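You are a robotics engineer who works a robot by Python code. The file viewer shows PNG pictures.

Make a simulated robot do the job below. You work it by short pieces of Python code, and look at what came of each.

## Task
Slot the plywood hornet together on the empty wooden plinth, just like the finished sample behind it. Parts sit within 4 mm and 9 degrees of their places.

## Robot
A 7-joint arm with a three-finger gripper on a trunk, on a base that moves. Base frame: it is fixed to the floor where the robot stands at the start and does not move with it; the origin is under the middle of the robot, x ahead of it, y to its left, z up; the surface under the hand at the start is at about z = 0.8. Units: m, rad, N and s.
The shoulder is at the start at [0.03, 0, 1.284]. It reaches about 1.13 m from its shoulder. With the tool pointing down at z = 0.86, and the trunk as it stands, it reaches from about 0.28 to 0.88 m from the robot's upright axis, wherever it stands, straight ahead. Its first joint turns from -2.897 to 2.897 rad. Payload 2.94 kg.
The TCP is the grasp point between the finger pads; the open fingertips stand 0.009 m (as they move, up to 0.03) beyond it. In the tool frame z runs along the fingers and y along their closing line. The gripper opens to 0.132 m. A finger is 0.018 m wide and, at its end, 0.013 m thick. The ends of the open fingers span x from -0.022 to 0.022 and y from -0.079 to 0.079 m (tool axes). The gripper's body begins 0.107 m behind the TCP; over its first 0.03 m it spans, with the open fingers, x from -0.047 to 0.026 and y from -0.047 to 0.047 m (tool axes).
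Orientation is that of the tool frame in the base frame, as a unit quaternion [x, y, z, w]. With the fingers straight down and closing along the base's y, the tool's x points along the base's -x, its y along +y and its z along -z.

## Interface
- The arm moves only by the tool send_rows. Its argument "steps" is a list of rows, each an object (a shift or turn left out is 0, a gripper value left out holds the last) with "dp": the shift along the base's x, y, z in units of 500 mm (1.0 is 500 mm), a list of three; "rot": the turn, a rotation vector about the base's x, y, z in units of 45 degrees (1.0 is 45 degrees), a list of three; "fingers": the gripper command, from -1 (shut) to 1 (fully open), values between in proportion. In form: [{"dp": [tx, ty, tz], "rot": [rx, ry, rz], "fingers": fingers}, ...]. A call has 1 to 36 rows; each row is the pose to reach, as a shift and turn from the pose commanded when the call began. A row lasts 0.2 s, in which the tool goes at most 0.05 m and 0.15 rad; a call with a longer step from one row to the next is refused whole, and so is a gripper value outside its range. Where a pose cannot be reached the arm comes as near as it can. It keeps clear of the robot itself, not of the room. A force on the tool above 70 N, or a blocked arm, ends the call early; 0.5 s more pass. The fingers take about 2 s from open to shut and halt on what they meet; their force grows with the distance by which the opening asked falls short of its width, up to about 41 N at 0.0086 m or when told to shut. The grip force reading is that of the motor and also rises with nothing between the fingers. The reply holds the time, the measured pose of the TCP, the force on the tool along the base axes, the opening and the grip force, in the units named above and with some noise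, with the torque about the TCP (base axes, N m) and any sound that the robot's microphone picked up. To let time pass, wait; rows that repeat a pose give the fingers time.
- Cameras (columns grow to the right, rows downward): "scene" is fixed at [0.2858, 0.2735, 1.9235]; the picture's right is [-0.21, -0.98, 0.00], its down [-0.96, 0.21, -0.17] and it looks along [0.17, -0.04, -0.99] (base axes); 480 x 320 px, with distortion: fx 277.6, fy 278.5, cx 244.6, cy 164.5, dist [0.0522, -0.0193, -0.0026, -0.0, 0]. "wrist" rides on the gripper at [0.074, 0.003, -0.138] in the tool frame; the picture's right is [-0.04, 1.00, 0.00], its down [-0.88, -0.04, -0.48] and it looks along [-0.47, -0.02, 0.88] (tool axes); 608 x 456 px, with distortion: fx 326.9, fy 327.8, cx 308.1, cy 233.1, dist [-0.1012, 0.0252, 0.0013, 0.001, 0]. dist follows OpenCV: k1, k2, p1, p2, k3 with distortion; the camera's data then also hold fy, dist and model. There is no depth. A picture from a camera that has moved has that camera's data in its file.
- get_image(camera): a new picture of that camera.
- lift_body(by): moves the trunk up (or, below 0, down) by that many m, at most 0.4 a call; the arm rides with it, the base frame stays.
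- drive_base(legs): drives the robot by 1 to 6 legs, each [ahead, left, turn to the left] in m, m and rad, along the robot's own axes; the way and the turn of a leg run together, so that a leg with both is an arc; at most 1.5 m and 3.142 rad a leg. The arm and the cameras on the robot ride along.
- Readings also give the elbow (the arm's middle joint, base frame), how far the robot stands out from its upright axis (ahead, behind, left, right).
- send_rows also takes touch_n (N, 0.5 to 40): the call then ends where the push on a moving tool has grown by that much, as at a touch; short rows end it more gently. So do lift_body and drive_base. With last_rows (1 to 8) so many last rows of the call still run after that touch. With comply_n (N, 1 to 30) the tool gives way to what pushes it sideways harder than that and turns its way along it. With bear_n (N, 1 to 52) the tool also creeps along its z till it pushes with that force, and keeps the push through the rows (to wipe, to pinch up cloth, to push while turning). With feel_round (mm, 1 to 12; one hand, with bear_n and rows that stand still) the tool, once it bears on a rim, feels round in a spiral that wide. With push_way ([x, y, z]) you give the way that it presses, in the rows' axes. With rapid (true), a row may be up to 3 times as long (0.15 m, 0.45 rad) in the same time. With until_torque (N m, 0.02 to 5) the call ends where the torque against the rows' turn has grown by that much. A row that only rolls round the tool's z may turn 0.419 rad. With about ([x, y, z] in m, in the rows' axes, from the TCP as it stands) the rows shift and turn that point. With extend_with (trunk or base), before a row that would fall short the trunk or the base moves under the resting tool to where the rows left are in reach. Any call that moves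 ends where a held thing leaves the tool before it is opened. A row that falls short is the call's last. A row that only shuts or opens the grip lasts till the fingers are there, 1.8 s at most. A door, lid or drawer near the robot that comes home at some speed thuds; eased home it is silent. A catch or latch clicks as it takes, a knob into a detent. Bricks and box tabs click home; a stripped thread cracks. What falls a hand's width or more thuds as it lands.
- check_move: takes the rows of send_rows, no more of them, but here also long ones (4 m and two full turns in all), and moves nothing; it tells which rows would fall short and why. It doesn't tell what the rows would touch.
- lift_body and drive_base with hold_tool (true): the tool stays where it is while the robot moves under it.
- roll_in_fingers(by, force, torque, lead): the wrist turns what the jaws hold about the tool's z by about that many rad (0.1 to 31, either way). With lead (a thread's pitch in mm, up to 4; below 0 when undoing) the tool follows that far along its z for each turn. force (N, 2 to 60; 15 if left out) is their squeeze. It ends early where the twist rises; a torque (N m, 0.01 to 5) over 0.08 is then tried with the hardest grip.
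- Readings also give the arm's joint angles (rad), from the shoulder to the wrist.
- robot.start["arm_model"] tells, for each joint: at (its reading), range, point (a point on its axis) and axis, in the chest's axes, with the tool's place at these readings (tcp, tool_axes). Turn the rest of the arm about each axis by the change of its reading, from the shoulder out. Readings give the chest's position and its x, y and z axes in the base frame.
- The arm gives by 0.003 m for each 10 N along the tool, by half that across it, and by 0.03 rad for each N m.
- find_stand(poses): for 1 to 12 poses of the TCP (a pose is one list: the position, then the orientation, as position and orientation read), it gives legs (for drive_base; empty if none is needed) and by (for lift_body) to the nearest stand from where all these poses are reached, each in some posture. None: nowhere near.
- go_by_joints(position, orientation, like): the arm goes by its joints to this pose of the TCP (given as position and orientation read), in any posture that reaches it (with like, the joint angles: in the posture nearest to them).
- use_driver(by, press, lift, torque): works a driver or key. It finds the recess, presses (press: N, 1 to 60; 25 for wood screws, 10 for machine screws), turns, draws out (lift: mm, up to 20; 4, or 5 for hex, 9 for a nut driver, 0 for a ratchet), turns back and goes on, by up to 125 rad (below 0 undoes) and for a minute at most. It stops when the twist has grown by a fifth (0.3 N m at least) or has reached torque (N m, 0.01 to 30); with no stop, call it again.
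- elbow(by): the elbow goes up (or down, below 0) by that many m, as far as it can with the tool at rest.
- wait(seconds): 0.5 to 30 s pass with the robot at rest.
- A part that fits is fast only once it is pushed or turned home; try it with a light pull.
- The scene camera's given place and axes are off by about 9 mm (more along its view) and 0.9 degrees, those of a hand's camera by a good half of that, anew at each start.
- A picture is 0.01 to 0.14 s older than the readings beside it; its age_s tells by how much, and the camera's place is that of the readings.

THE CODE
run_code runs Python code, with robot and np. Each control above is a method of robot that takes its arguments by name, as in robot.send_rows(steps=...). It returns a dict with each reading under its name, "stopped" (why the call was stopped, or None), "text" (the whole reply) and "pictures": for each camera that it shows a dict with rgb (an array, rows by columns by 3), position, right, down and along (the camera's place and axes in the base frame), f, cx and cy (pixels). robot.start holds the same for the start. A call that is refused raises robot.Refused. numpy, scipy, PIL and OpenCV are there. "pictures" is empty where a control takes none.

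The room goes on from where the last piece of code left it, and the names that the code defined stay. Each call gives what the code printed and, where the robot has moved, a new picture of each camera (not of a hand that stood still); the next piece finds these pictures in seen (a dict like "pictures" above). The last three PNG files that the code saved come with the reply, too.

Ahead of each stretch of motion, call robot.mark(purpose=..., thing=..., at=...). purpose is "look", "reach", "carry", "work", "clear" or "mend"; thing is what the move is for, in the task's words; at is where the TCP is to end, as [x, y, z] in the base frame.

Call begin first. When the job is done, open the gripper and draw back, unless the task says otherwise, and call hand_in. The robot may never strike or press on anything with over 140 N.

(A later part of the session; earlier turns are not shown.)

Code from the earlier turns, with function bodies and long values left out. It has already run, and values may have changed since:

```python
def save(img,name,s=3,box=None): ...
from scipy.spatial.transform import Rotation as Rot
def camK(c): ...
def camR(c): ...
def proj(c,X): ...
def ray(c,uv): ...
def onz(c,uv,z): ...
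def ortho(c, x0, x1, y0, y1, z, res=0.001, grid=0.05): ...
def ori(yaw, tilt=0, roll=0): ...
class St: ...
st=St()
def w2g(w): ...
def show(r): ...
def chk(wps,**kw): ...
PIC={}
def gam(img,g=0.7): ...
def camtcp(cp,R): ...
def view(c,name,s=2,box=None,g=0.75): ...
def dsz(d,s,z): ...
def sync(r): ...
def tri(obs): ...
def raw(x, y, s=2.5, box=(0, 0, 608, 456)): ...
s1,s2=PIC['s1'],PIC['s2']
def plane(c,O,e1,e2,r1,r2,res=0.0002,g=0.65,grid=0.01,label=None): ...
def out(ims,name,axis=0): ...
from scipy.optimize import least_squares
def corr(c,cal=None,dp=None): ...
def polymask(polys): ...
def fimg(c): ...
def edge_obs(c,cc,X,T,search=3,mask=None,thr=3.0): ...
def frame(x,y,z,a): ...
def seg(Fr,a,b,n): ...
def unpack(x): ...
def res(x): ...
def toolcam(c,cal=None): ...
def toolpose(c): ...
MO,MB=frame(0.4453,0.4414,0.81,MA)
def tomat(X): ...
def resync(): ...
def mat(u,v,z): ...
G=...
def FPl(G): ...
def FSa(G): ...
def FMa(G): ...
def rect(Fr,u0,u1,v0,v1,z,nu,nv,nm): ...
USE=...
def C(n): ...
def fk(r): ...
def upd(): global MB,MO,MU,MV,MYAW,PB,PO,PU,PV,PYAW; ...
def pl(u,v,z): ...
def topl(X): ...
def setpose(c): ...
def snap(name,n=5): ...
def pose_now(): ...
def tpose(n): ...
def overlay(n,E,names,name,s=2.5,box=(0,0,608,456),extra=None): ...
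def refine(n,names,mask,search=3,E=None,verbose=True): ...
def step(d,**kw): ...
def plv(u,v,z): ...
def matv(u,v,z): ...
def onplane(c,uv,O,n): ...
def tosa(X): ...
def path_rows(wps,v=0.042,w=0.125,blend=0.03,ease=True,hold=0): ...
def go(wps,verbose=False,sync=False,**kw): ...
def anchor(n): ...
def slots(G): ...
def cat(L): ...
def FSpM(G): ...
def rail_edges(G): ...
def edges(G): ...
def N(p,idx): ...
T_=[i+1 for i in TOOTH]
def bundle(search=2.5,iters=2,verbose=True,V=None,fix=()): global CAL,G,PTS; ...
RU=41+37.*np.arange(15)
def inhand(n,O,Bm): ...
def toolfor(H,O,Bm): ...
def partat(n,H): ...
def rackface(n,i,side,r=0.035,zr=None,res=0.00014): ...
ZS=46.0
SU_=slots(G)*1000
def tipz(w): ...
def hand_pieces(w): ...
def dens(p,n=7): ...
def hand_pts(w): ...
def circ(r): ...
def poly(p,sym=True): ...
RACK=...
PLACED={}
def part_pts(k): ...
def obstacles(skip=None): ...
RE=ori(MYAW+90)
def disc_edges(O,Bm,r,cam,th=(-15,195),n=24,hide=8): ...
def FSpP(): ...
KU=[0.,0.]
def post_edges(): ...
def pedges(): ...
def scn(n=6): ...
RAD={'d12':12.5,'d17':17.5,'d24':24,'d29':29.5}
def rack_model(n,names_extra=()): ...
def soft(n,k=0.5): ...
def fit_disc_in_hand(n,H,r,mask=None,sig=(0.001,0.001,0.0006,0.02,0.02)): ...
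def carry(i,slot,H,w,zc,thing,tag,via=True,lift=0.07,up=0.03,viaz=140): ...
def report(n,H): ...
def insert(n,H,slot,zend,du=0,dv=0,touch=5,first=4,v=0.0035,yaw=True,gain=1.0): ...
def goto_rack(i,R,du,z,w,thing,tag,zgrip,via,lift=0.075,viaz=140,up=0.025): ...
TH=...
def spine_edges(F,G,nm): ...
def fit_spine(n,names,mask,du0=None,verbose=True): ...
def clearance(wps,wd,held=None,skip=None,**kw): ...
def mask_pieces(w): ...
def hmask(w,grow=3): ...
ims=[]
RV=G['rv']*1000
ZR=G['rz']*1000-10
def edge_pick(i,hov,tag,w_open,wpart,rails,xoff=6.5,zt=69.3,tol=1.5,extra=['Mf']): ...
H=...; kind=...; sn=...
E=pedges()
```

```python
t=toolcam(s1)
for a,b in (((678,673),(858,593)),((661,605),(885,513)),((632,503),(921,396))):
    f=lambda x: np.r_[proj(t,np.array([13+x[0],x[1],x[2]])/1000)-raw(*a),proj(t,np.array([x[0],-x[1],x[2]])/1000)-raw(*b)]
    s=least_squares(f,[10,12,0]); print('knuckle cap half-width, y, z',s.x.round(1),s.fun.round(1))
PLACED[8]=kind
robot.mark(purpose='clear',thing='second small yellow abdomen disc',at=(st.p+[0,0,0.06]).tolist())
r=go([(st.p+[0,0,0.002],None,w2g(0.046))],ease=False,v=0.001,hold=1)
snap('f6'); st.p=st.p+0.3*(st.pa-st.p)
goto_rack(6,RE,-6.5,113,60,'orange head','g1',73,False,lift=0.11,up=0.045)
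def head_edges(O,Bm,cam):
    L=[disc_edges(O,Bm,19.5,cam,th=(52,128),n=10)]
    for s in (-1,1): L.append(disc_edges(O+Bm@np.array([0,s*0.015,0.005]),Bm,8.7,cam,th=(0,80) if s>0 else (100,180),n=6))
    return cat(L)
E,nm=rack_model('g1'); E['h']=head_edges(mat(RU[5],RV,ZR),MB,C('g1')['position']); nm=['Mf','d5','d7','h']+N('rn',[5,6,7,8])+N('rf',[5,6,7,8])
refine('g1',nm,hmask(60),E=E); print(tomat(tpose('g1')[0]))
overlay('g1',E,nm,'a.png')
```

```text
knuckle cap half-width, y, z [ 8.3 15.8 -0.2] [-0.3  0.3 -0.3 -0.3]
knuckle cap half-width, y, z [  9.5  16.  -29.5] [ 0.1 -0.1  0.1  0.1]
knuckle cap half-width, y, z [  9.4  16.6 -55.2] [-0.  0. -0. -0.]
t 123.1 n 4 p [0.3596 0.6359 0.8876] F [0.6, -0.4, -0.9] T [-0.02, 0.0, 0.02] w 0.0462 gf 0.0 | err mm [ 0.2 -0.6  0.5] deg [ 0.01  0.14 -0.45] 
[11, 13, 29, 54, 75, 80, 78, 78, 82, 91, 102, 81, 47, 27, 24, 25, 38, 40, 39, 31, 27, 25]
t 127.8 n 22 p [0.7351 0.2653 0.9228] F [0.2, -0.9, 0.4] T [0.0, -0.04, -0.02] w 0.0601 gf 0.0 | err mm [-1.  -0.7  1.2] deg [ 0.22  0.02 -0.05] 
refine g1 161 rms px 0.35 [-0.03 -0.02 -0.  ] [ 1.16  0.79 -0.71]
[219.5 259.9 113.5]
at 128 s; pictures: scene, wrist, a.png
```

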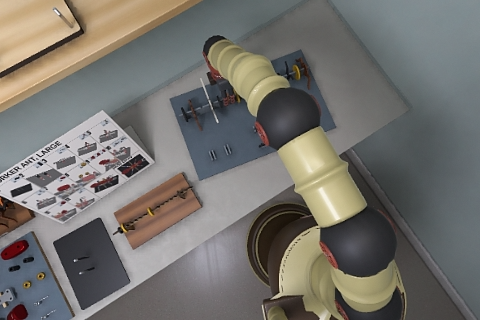

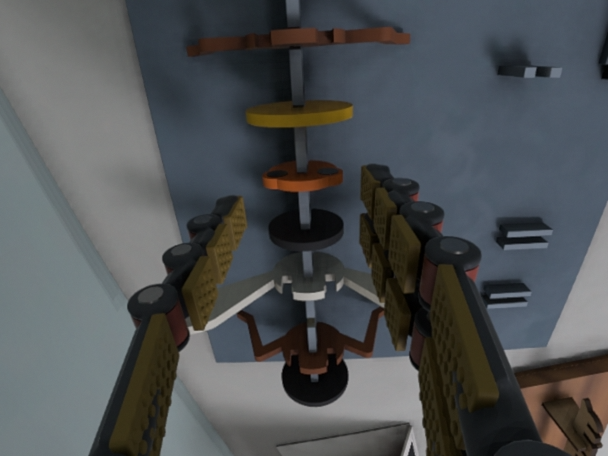

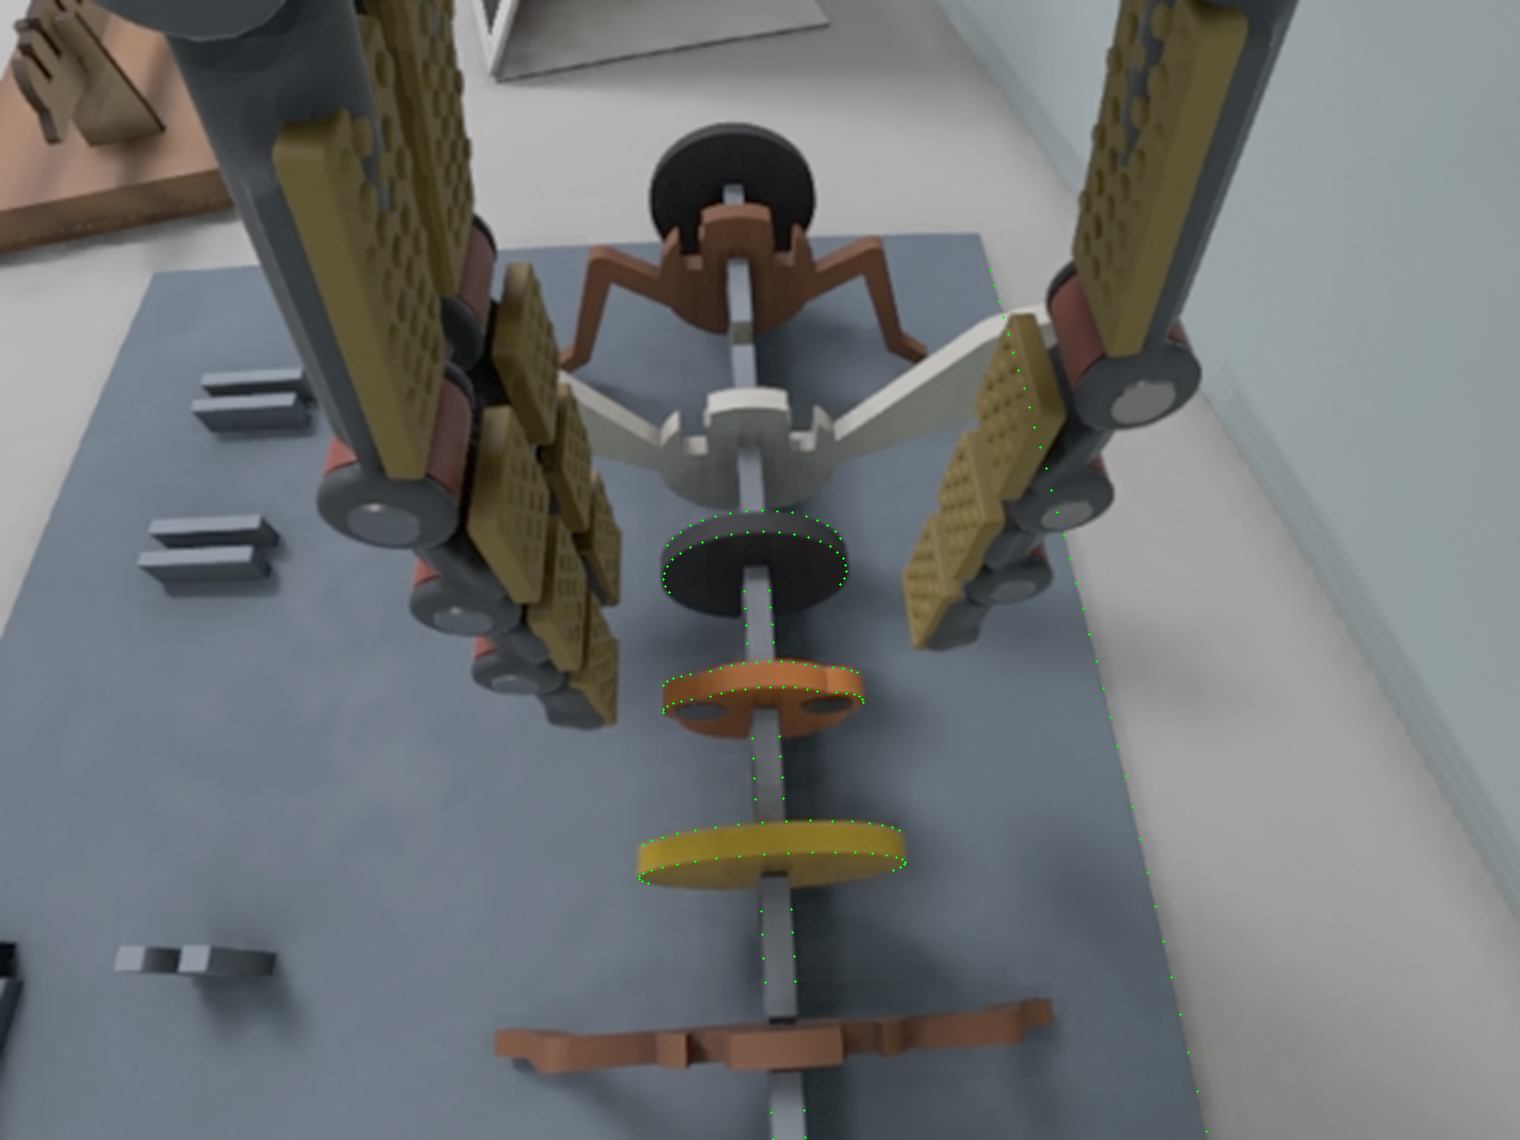

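```python
RAD['d24']=23.6
def rack_model(n):
    E=edges(G); nm=[]; cam=C(n)['position']; uc=tomat(tpose(n)[0])[0]
    for i,k in RACK.items():
        if abs(RU[i-1]-uc)<60:
            if k in RAD: E['d%d'%i]=disc_edges(mat(RU[i-1],RV,ZR),MB,RAD[k],cam); nm.append('d%d'%i)
            elif k=='head': E['d%d'%i]=head_edges(mat(RU[i-1],RV,ZR),MB,cam); nm.append('d%d'%i)
    return E,nm
def fit_in_hand(n,H,fn,mask=None,sig=(0.001,0.001,0.0006,0.02,0.02)):
    t=toolcam(PIC[n]); x=np.zeros(5)
    def HH(x): return H[0]+H[1].apply(x[:3]),H[1]*Rot.from_rotvec([0,x[3],x[4]])
    for s in (3,2,1.5):
        h=HH(x); X,T=fn(h[0],h[1].as_matrix(),t['position']); uv,nn,ok=edge_obs(PIC[n],t,X,T,search=s,mask=mask,thr=2); L=h[1].inv().apply(X-h[0])[ok]
        def res(x):
            h=HH(x); e=((proj(t,h[1].apply(L)+h[0])-uv[ok])*nn[ok]).sum(1)/0.4; return np.r_[e/(1+e*e/4)**.25,x/np.array(sig)]
        x=least_squares(res,x,x_scale=0.001).x
    print('in-hand shift mm',(x[:3]*1000).round(2),'deg',np.degrees(x[3:]).round(2),ok.sum()); return HH(x)
H=edge_pick(6,'g1','g',60,47,[5,6,7,8],zt=72.3); print(H and H[0]*1000)
if H:
    soft('g3')
    kind=carry(6,14,H,47,85,'orange head','g4',via=True,lift=0.085,viaz=150)
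    refine('g4',['Pn','Pf','Pr'],hmask(47),E=pedges()); sn=N('qn',[9,10,11,14])+N('qf',[9,10,11,14])+N('qx',[9,10,11,14]); fit_spine('g4',sn,None,du0=[-2,-1,0,1,2])
    H=fit_in_hand('g4',H,head_edges); O,Rk=report('g4',H); E=pedges()
    E['d']=head_edges(O,Rk.as_matrix(),C('g4')['position']); overlay('g4',E,['Pn','Pf','Pr','Bl','Br','d']+sn,'b.png',3.2,(150,0,460,400))
```

```text
t 130.0 n 7 p [0.736  0.2654 0.8811] F [-0.3, 0.5, 0.3] T [0.0, 0.0, 0.02] w 0.0601 gf 0.1 | err mm [-0.1 -0.6  0.3] deg [ 0.23  0.04 -0.06] 
refine g2 143 rms px 0.33 [-0.15 -0.23 -0.04] [ 0.45 -0.29 -0.71]
[220.8 260.4  71.6]
t 131.2 n 1 p [0.7357 0.2656 0.881 ] F [-0.5, 0.2, 0.6] T [0.01, -0.02, 0.02] w 0.0471 gf 15.0 | err mm [-0.4 -0.4  0.2] deg [ 0.1   0.07 -0.06] ['mean force: [-0.24, 0.14, -0.09]']
refine g3 130 rms px 0.3 [-0.12 -0.17 -0.01] [ 0.69 -0.37 -0.76]
[220.6 260.2  71.5]
[ 5.38060493  0.56492288 20.28083063]
[(6, 12), (6, 3), (13, 2), (31, 23), (47, 40), (43, 54), (44, 57), (33, 49), (33, 51), (52, 68), (82, 96), (73, 84), (52, 54), (49, 34), (44, 27), (36, 18), (30, 10), (27, 4), (25, 2)]
t 135.4 n 19 p [0.4048 0.5096 0.9306] F [-0.6, 1.0, -1.5] T [-0.04, -0.01, 0.0] w 0.0471 gf 16.3 | err mm [-0.1  0.4  0.3] deg [-0.23 -0.09 -0.43] 
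refine g4 52 rms px 0.1 [ 0.   -0.02 -0.02] [ 0.17 -0.27  0.25]
spine shift [ 1.47 -0.04 -0.12] inliers 20 of 28 32
in-hand shift mm [0.13 0.49 0.  ] deg [-0.47  0.21] 34
part at [122.7   1.   85.5] deg [ 0.02 -0.72 -0.24]
at 135 s; pictures: scene, wrist, a.png, b.png
```

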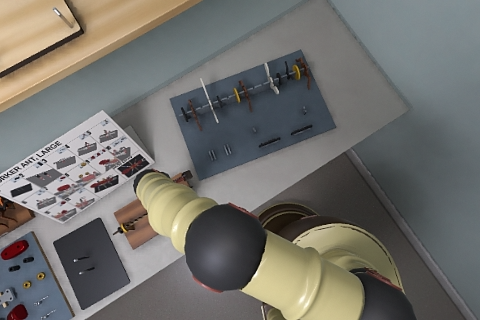

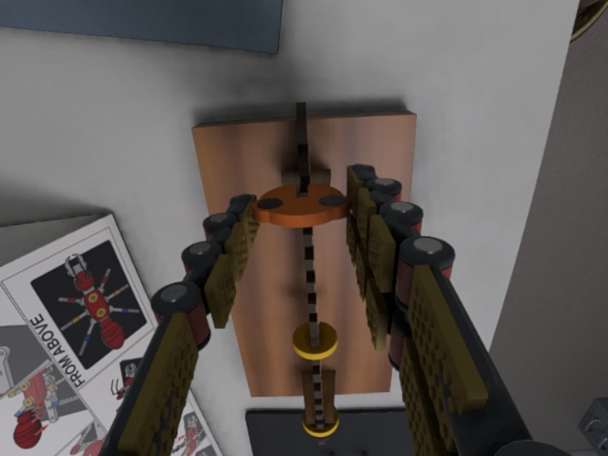

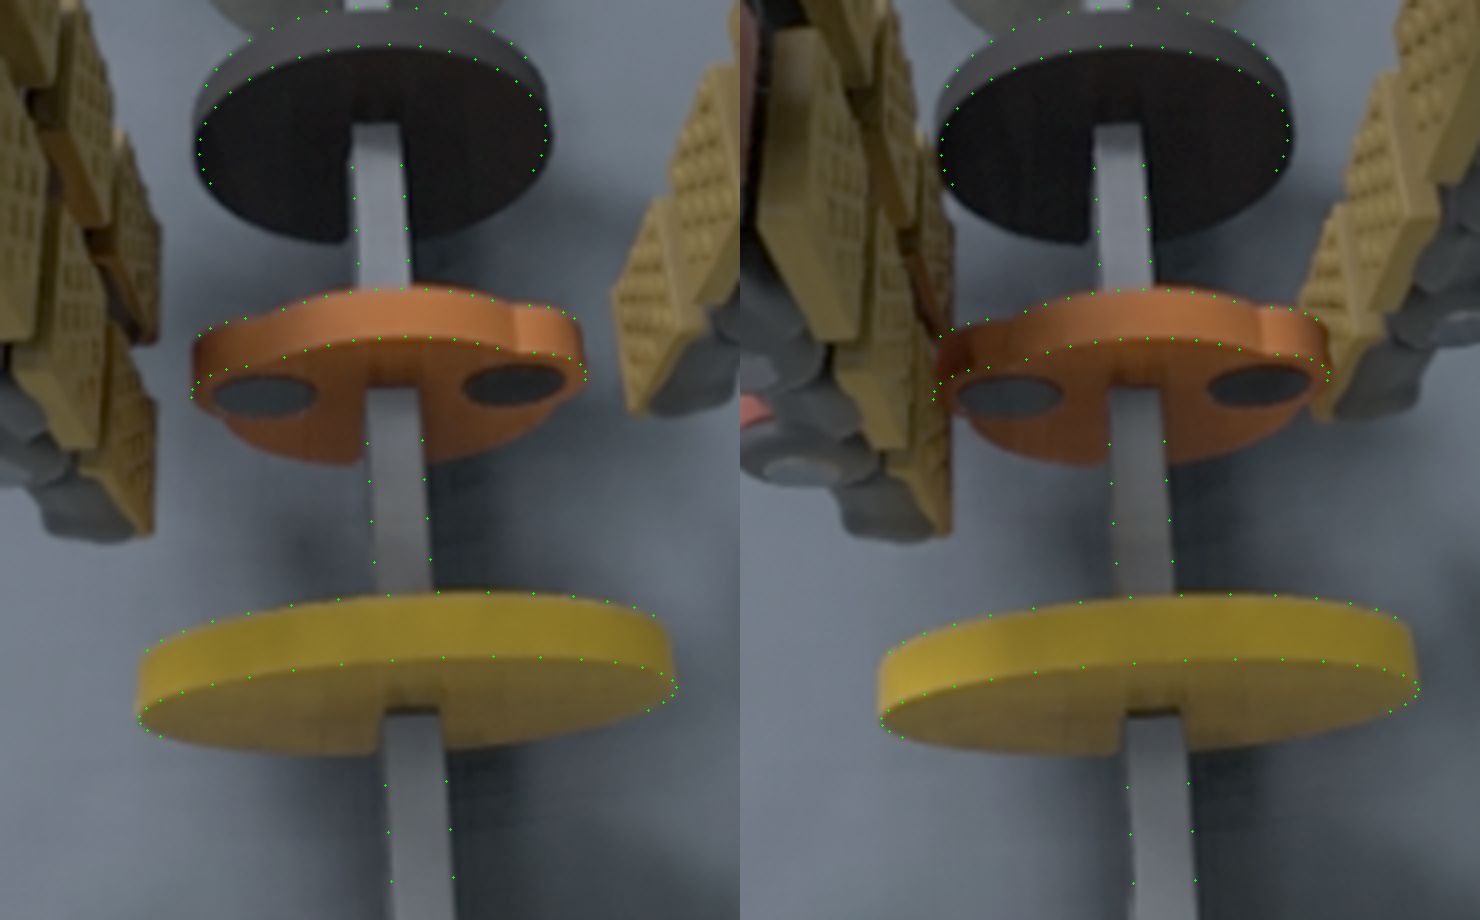

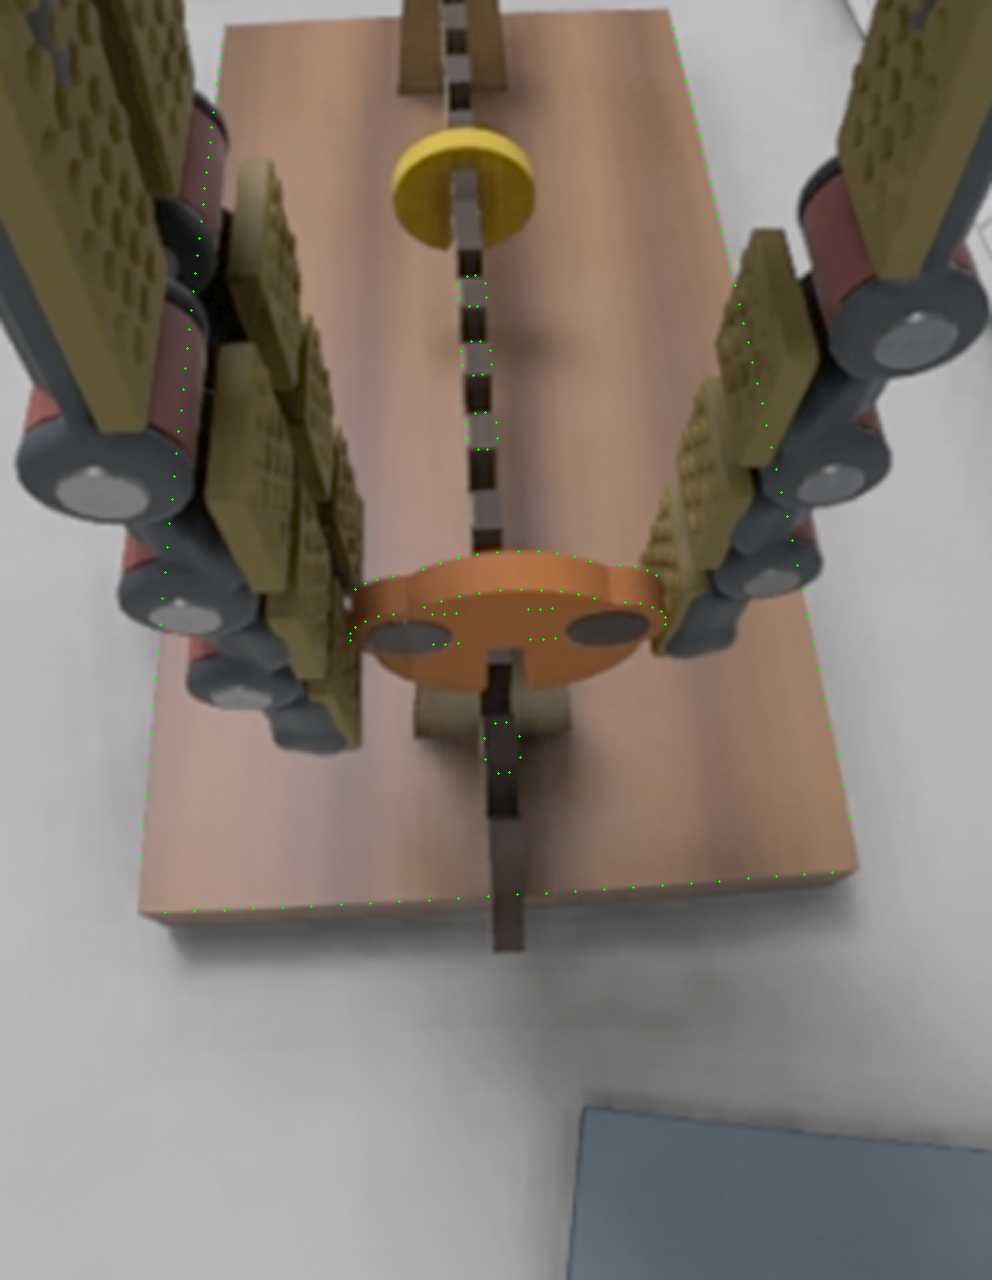

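```python
ims=[]
for n in ('g4',):
    for k in (-1.3,0,1.4):
        Ek=spine_edges((pl(k,0,ZS),PB),G,'q')
        ex=[np.array([pl(k+u,0,ZS+z) for u,z in ((165,-13.5),(146.7,12.3),(145.2,8),(138.8,9.7),(127.2,10.3),(120.8,10.8))])]
        ims.append(overlay(n,Ek,N('qx',[9,10,11,12,14]),None,6,(280,95,330,325),extra=ex))
out(ims,'a.png',1)
```

```text
at 135 s; pictures: a.png
```

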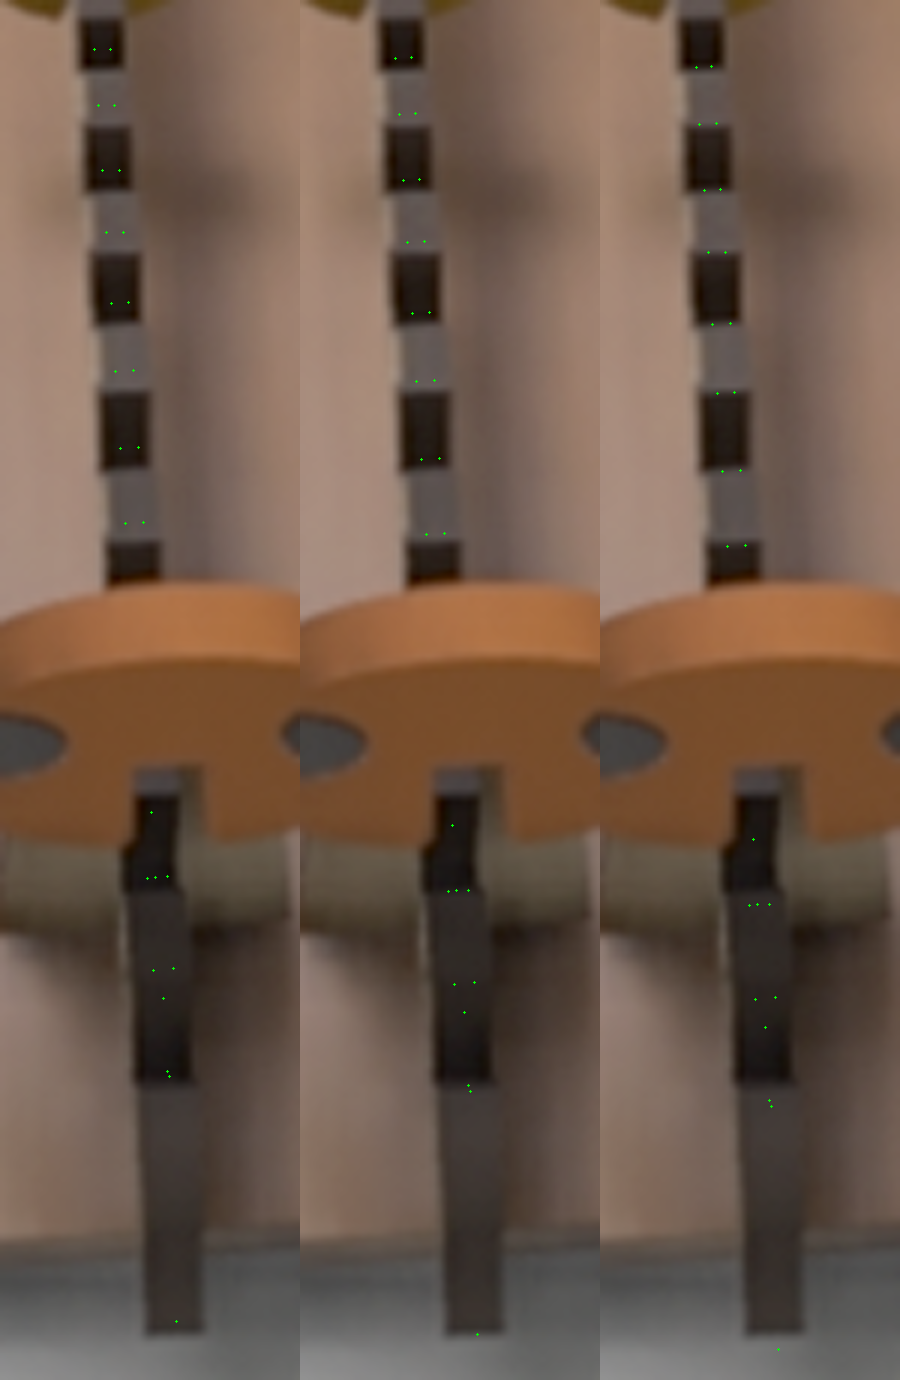

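```python
def fit_spine(n,names,mask,du0=None,verbose=True,sz=0.25,z0=0.,extra=None):
    E=spine_edges((pl(0,0,ZS),PB),G,'q'); E.update(post_edges()); X0,T=cat([E[k] for k in names]+(extra or [])); c=C(n); best=None
    for d0 in ([KU[0]] if du0 is None else du0):
        x=np.array([d0,KU[1],z0])
        for s in (3,2,1.5):
            uv,nn,ok=edge_obs(PIC[n],c,X0+plv(*x),T,search=s,mask=mask,thr=2)
            def res(x):
                e=((proj(c,X0[ok]+plv(*x))-uv[ok])*nn[ok]).sum(1)/0.4; return np.r_[e/(1+e*e/2)**.35,(x-[0,0,z0])/[3,1,sz]]
            sol=least_squares(res,x); x=sol.x
        e=((proj(c,X0[ok]+plv(*x))-uv[ok])*nn[ok]).sum(1); sc=(np.abs(e)<0.6).sum()
        if best is None or sc>best[0]: best=(sc,x,ok.sum())
    KU[0],KU[1]=best[1][:2]
    if verbose: print(n,'spine shift',best[1].round(2),'inliers',best[0],'of',best[2],len(X0))
    return best[1]
refine('g4',['Pn','Pf','Pr','Pl'],hmask(47),E=pedges())
for z0 in (0,-1.5): fit_spine('g4',N('qx',[3,4,5,9,10,11,12,14]),None,du0=[-2,-1,0,1,2],sz=3,z0=z0)
fit_spine('g4',[],None,du0=[-2,-1,0,1,2],sz=3,extra=[disc_edges(pl(SU_[7],0,ZS),PB,17.5,C('g4')['position'],th=(-50,230),n=40)])
refine('f5',['Pn','Pf','Pl'],hmask(35),E=pedges()); fit_spine('f5',N('qx',[3,4,5,6,9,10,11]),None,du0=[-2,-1,0,1,2],sz=3)
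refine('f6',['Pn','Pf','Pl'],hmask(46),E=pedges()); fit_spine('f6',N('qx',[3,4,5,6,9,10,11]),None,du0=[-2,-1,0,1,2],sz=3)
refine('c4',['Pn','Pf','Pl'],None,E=pedges()); fit_spine('c4',N('qx',[3,4,5,6,7,9,10,11,12]),None,du0=[-2,-1,0,1,2],sz=3)
x=fit_spine('g4',N('qx',[3,4,5,9,10,11,12,14]),None,du0=[-2,-1,0,1,2],sz=3,z0=-1.5)
E=edges(G); E.update(spine_edges((pl(x[0],x[1],ZS+x[2]),PB),G,'q')); E['d']=disc_edges(pl(SU_[7]+x[0],x[1],ZS),PB,17.5,C('g4')['position'],th=(-50,230),n=40)
overlay('g4',E,['Pn','Pf','Pr','Pl','d']+N('qx',[3,4,5,9,10,11,12,14]),'a.png',4,(230,90,400,456))
```

```text
refine g4 70 rms px 0.1 [ 0.07 -0.    0.01] [ 0.25 -0.55  0.29]
g4 spine shift [1.84 0.   0.81] inliers 21 of 28 32
g4 spine shift [ 1.82 -0.    0.79] inliers 21 of 28 32
g4 spine shift [1.83 0.02 2.38] inliers 59 of 59 60
refine f5 52 rms px 0.12 [-0.04  0.   -0.  ] [-0.13 -0.25  0.43]
f5 spine shift [-1.26 -0.   -0.53] inliers 21 of 24 28
refine f6 50 rms px 0.09 [ 0.01  0.02 -0.02] [-0.22  0.13 -0.1 ]
f6 spine shift [-0.37 -0.   -0.33] inliers 22 of 26 28
refine c4 70 rms px 0.17 [-0.07 -0.06  0.02] [ 0.39 -0.39 -0.79]
c4 spine shift [-0.45  0.    0.17] inliers 24 of 31 36
g4 spine shift [ 1.82 -0.    0.79] inliers 21 of 28 32
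at 135 s; pictures: a.png
```

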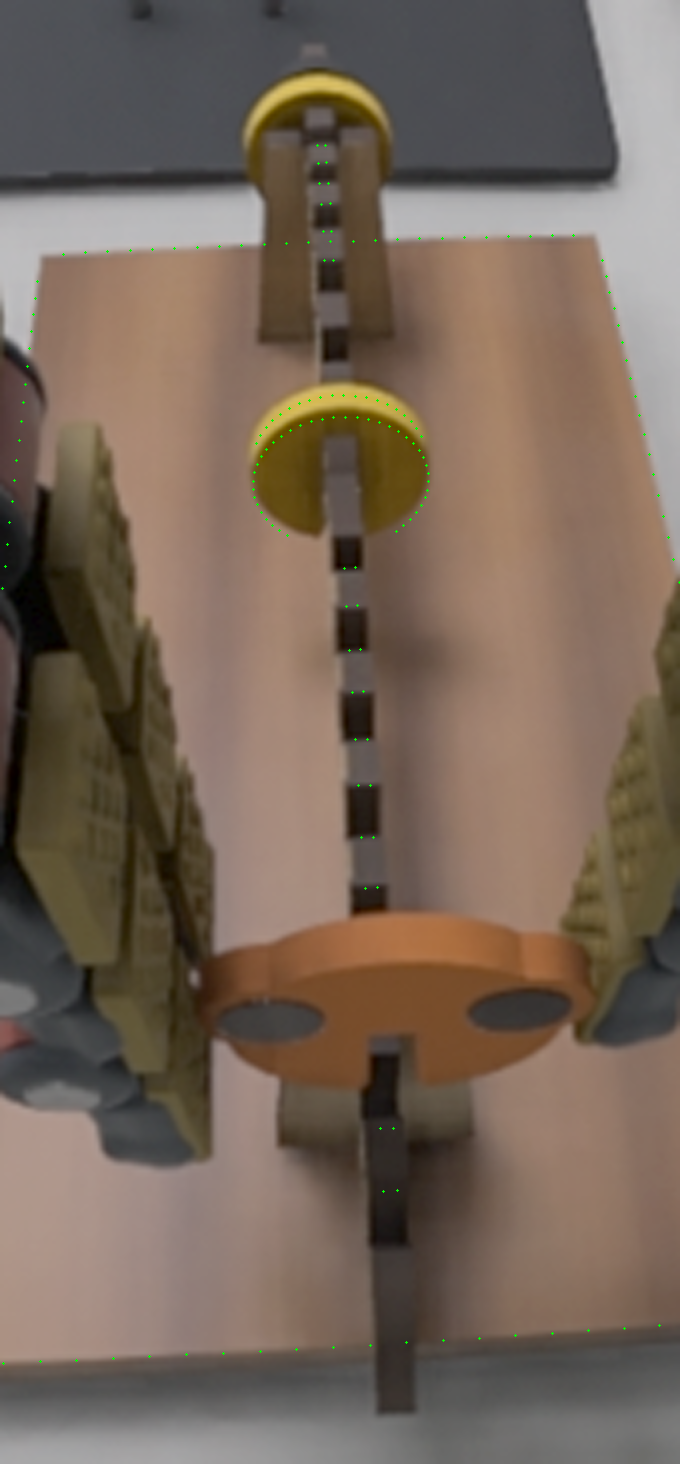

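```python
for i in (8,9,10,11): TH[i]=(15.2,15.2)
TH[12]=(14.6,14.2); TH[13]=(14,13.5); TOOTH={k:np.mean(v) for k,v in TH.items()}
fit_spine('g4',N('qx',[3,4,5,9,10,11,12,14])+N('qn',[9,10,11,14])+N('qf',[9,10,11,14]),None,du0=[-2,-1,0,1,2])
r=insert('g4',H,14,46.3,du=-0.3,dv=KU[1],touch=3.5)
snap('g5'); refine('g5',['Pn','Pf','Pr','Pl'],hmask(47),E=pedges()); sn=N('qx',[9,10,11,14])+N('qn',[9,10,11,14])+N('qf',[9,10,11,14]); fit_spine('g5',sn,None,du0=[-2,-1,0,1,2]); O,Rk=report('g5',H); E=pedges()
E['d']=head_edges(pl(SU_[13]+KU[0],KU[1],ZS),PB,C('g5')['position']); overlay('g5',E,['Pn','Pf','Pl','Pr','d']+sn,'b.png',3,(150,60,460,456))
```

```text
g4 spine shift [-0.25 -0.01 -0.31] inliers 41 of 48 48
correction [ 0.9  -1.01] down 39.4
STOP: stopped in row 13: the force on the tool changed by as much as was asked; t
t 138.8 n 13 p [0.4042 0.5091 0.8918] F [-0.6, 0.0, 2.3] T [-0.02, 0.05, 0.01] w 0.0471 gf 15.7 | err mm [-0.1  1.1  0.2] deg [-0.24 -0.14 -0.39] 
refine g5 68 rms px 0.14 [ 0.1   0.02 -0.  ] [ 0.13 -0.34  0.57]
g5 spine shift [-0.84 -0.03  0.02] inliers 24 of 29 32
part at [122.7   0.1  47.2] deg [ 0.06 -0.65 -0.18]
at 139 s; pictures: scene, wrist, b.png
```

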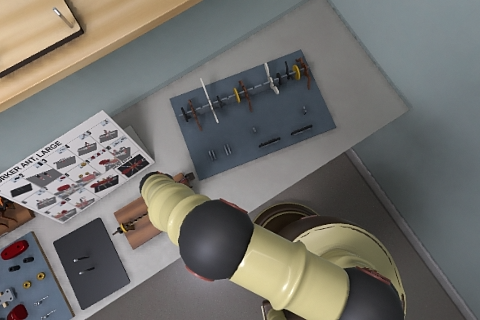

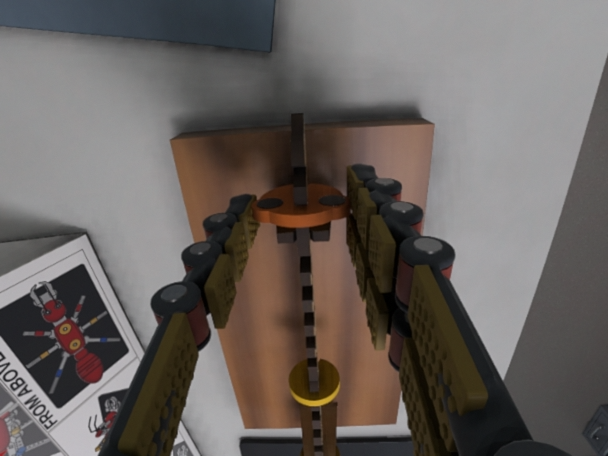

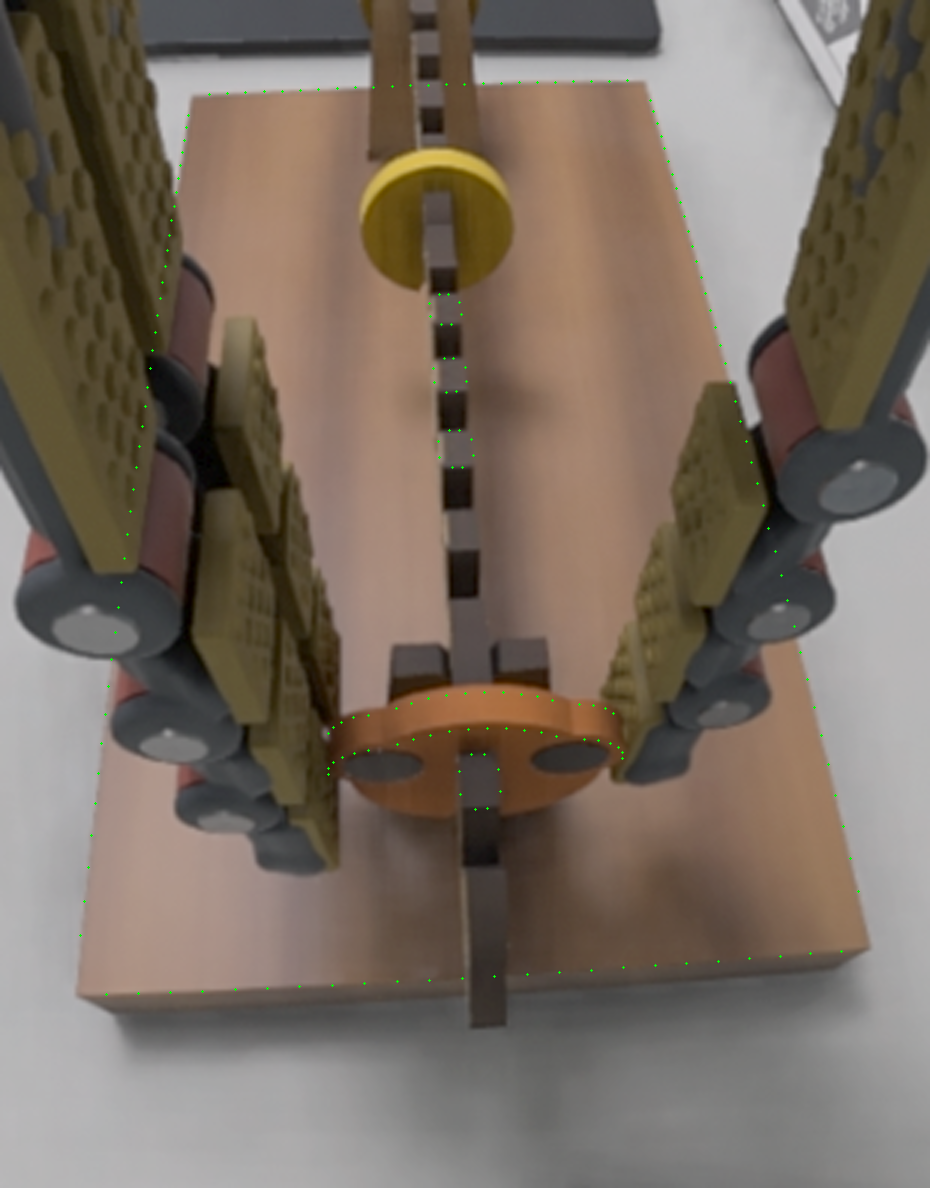

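```python
RAD['d24']=24
def release(thing,w,rise=0.0):
    robot.mark(purpose='clear',thing=thing,at=(st.p+[0,0,0.06]).tolist())
    if rise: r=go([(st.p+[0,0,rise],None,w2g(w/1000))],ease=False,v=rise/2,hold=1)
    else: r=go([(None,None,w2g(w/1000))],ease=False)
    st.p=st.p+0.3*(st.pa-st.p); return r
def rails_near(i): return [k for k in range(i-2,i+2) if 1<=k<=14]
def look_rack(n,i,w,show=True):
    E,nm=rack_model(n); rl=rails_near(i); nm=nm+['Mf']+N('rn',rl)+N('rf',rl)
    refine(n,nm,hmask(w),E=E); print('tcp',tomat(tpose(n)[0]))
    if show: overlay(n,E,nm,'a.png',2.2)
PLACED[14]=kind
release('orange head',60); snap('g6')
goto_rack(5,RE,6.5,108,60,'medium black abdomen disc','h1',68,False,lift=0.115,up=0.05)
look_rack('h1',5,60)
view(PIC['g6'],'b.png',4,(190,90,420,290),0.6)
```

```text
t 139.8 n 1 p [0.4033 0.5086 0.8906] F [0.3, 0.6, 0.2] T [0.03, 0.02, 0.03] w 0.0597 gf 0.1 | err mm [-1.   0.6 -0.9] deg [-0.34 -0.05 -0.42] ['mean force: [0.01, -0.2, 1.31]']
[6, 9, 28, 53, 76, 85, 88, 97, 95, 66, 43, 27, 26, 27, 23, 18, 17, 17, 17, 18]
t 144.1 n 20 p [0.7314 0.2888 0.9165] F [-0.2, -0.3, -0.2] T [0.02, 0.03, 0.01] w 0.0597 gf 0.2 | err mm [-1.  -0.9 -0. ] deg [-0.17  0.09  0.1 ] 
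refine h1 83 rms px 0.32 [ 0.02 -0.06  0.03] [ 0.31  0.43 -0.62]
tcp [195.9 259.1 107.4]
at 144 s; pictures: scene, wrist, a.png, b.png
```

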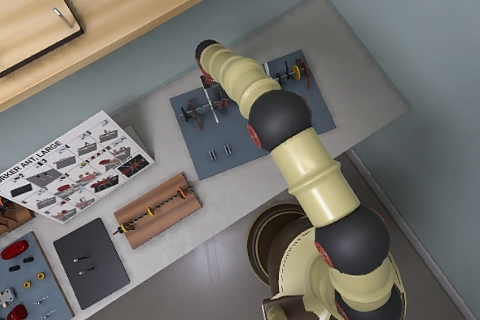

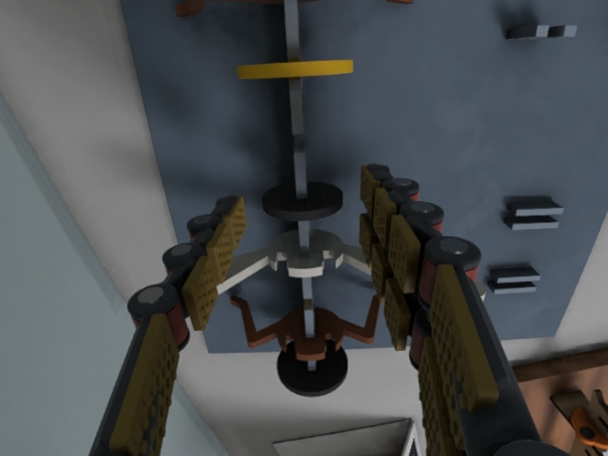

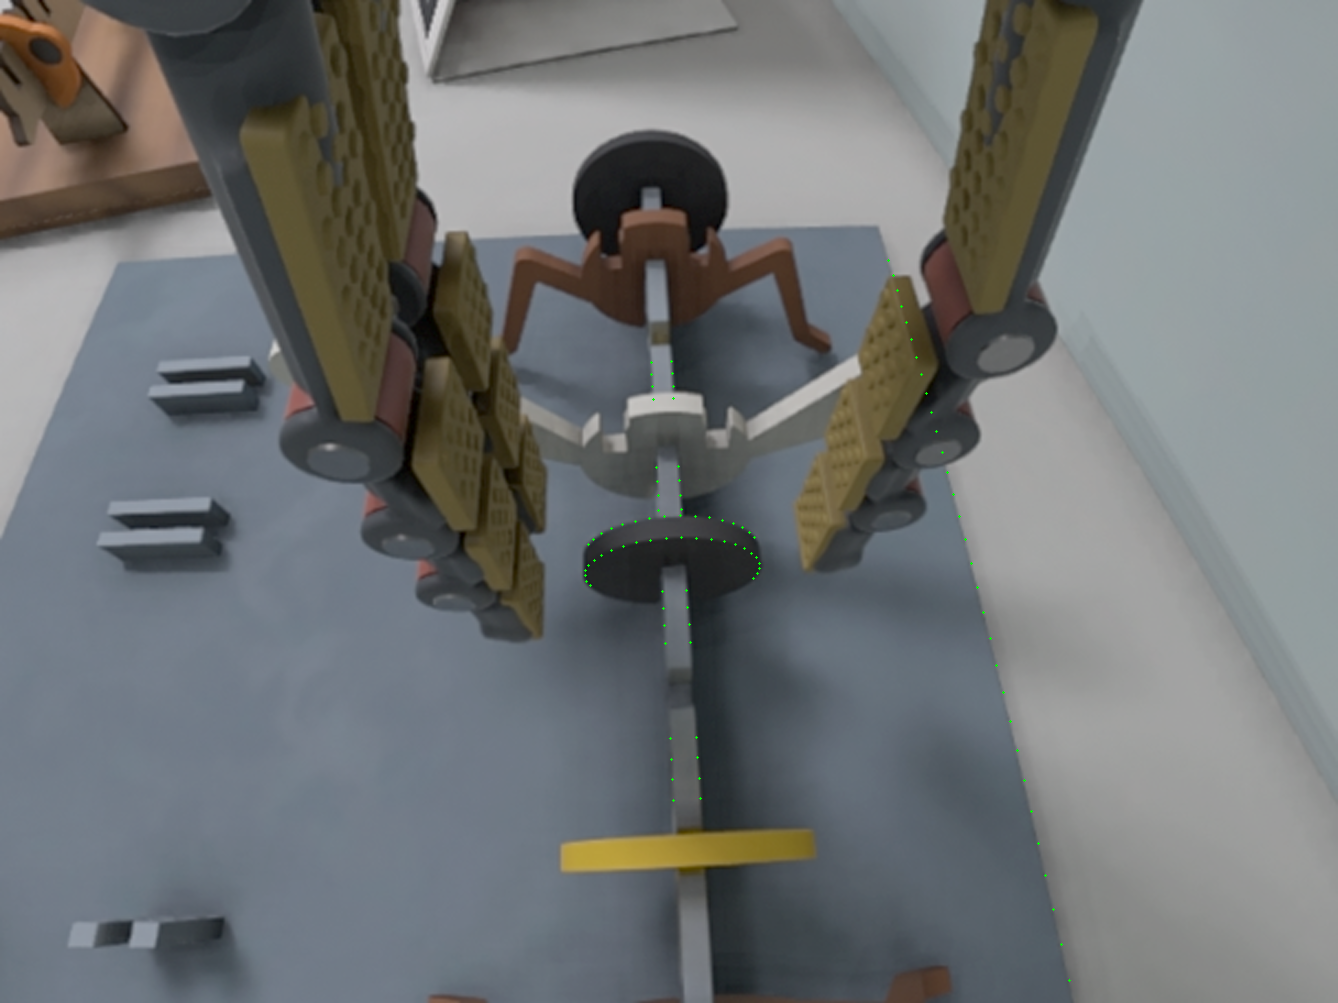

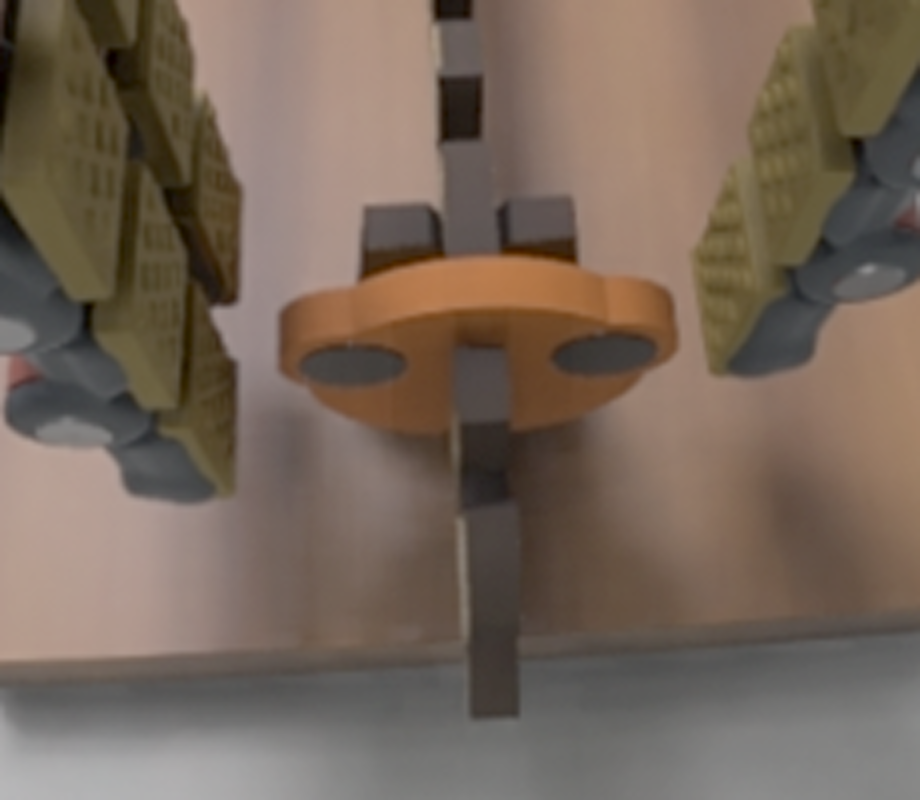

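```python
def free_teeth(slot,camside=True):
    # teeth whose tops are not hidden by placed parts or the held one (turned hand, looking to the tail)
    return [t for t in T_ if slot<=t<=slot+6 and not any(k in PLACED for k in (t+1,))]
def look_place(n,H,w,slot,r,teeth,show='b.png'):
    refine(n,['Pn','Pf','Pl','Pr'],hmask(w)|MC,E=pedges()); sn=N('qn',teeth)+N('qf',teeth)+N('qx',teeth); fit_spine(n,sn,None,du0=[-2,-1,0,1,2])
    H=fit_disc_in_hand(n,H,r); O,Rk=report(n,H); E=pedges()
    E['d']=disc_edges(O,Rk.as_matrix(),r,C(n)['position']); overlay(n,E,['Pn','Pf','Pl','Pr','d']+sn,show,3,(130,0,480,380)); return H
MC=np.zeros((456,608),bool); MC[:,262:345]=True; MC[170:260,230:370]=True
H=edge_pick(5,'h1','h',60,48,rails_near(5),xoff=-6.5,zt=67); print(H and H[0]*1000)
if H:
    soft('h3')
    kind=carry(5,3,H,48,91,'medium black abdomen disc','h4',via=True,lift=0.10,viaz=165,up=0.035)
    H=look_place('h4',H,48,3,24,[3,4,5,6])
```

```text
t 146.3 n 7 p [0.7323 0.2893 0.8764] F [0.3, -0.7, -0.9] T [0.04, 0.0, 0.0] w 0.0597 gf 0.0 | err mm [-0.  -0.3  0.8] deg [-0.28  0.29 -0.43] 
refine h2 77 rms px 0.37 [ 0.05 -0.15 -0.02] [ 0.26  0.68 -0.09]
[195.1 260.3  67.8]
t 147.7 n 1 p [0.7319 0.2898 0.8765] F [-1.0, -0.6, 1.2] T [0.0, 0.06, 0.03] w 0.0491 gf 22.9 | err mm [-0.4  0.1  0.9] deg [ 0.06 -0.19 -0.41] ['mean force: [-0.64, -0.08, 0.26]']
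refine h3 68 rms px 0.32 [-0.02 -0.02 -0.01] [0.52 0.19 0.46]
[195.3 259.9  68.3]
[-6.27932003  0.29843638 17.09021581]
[(15, 14), (15, 8), (18, 2), (21, 18), (29, 39), (37, 44), (37, 43), (42, 41), (37, 42), (44, 54), (60, 76), (93, 107), (71, 78), (56, 57), (53, 45), (53, 45), (55, 42), (55, 40), (53, 37), (51, 33), (46, 28), (38, 19), (32, 11), (28, 7), (26, 4)]
t 152.9 n 25 p [0.334  0.7106 0.933 ] F [0.3, -0.8, -0.1] T [0.01, -0.01, -0.03] w 0.0491 gf 23.3 | err mm [ 1.1  1.3 -0.1] deg [-0.2  -0.1  -0.34] 
refine h4 39 rms px 0.13 [-0.02  0.06  0.02] [-0.41 -0.15  0.12]
h4 spine shift [-0.2   0.45 -0.07] inliers 23 of 30 32
in-hand shift mm [0.53 0.48 0.65] deg [-0.65 -0.61] 38
part at [-102.1    1.3   91.6] deg [-0.03 -0.87 -0.93]
at 153 s; pictures: scene, wrist, a.png, b.png
```

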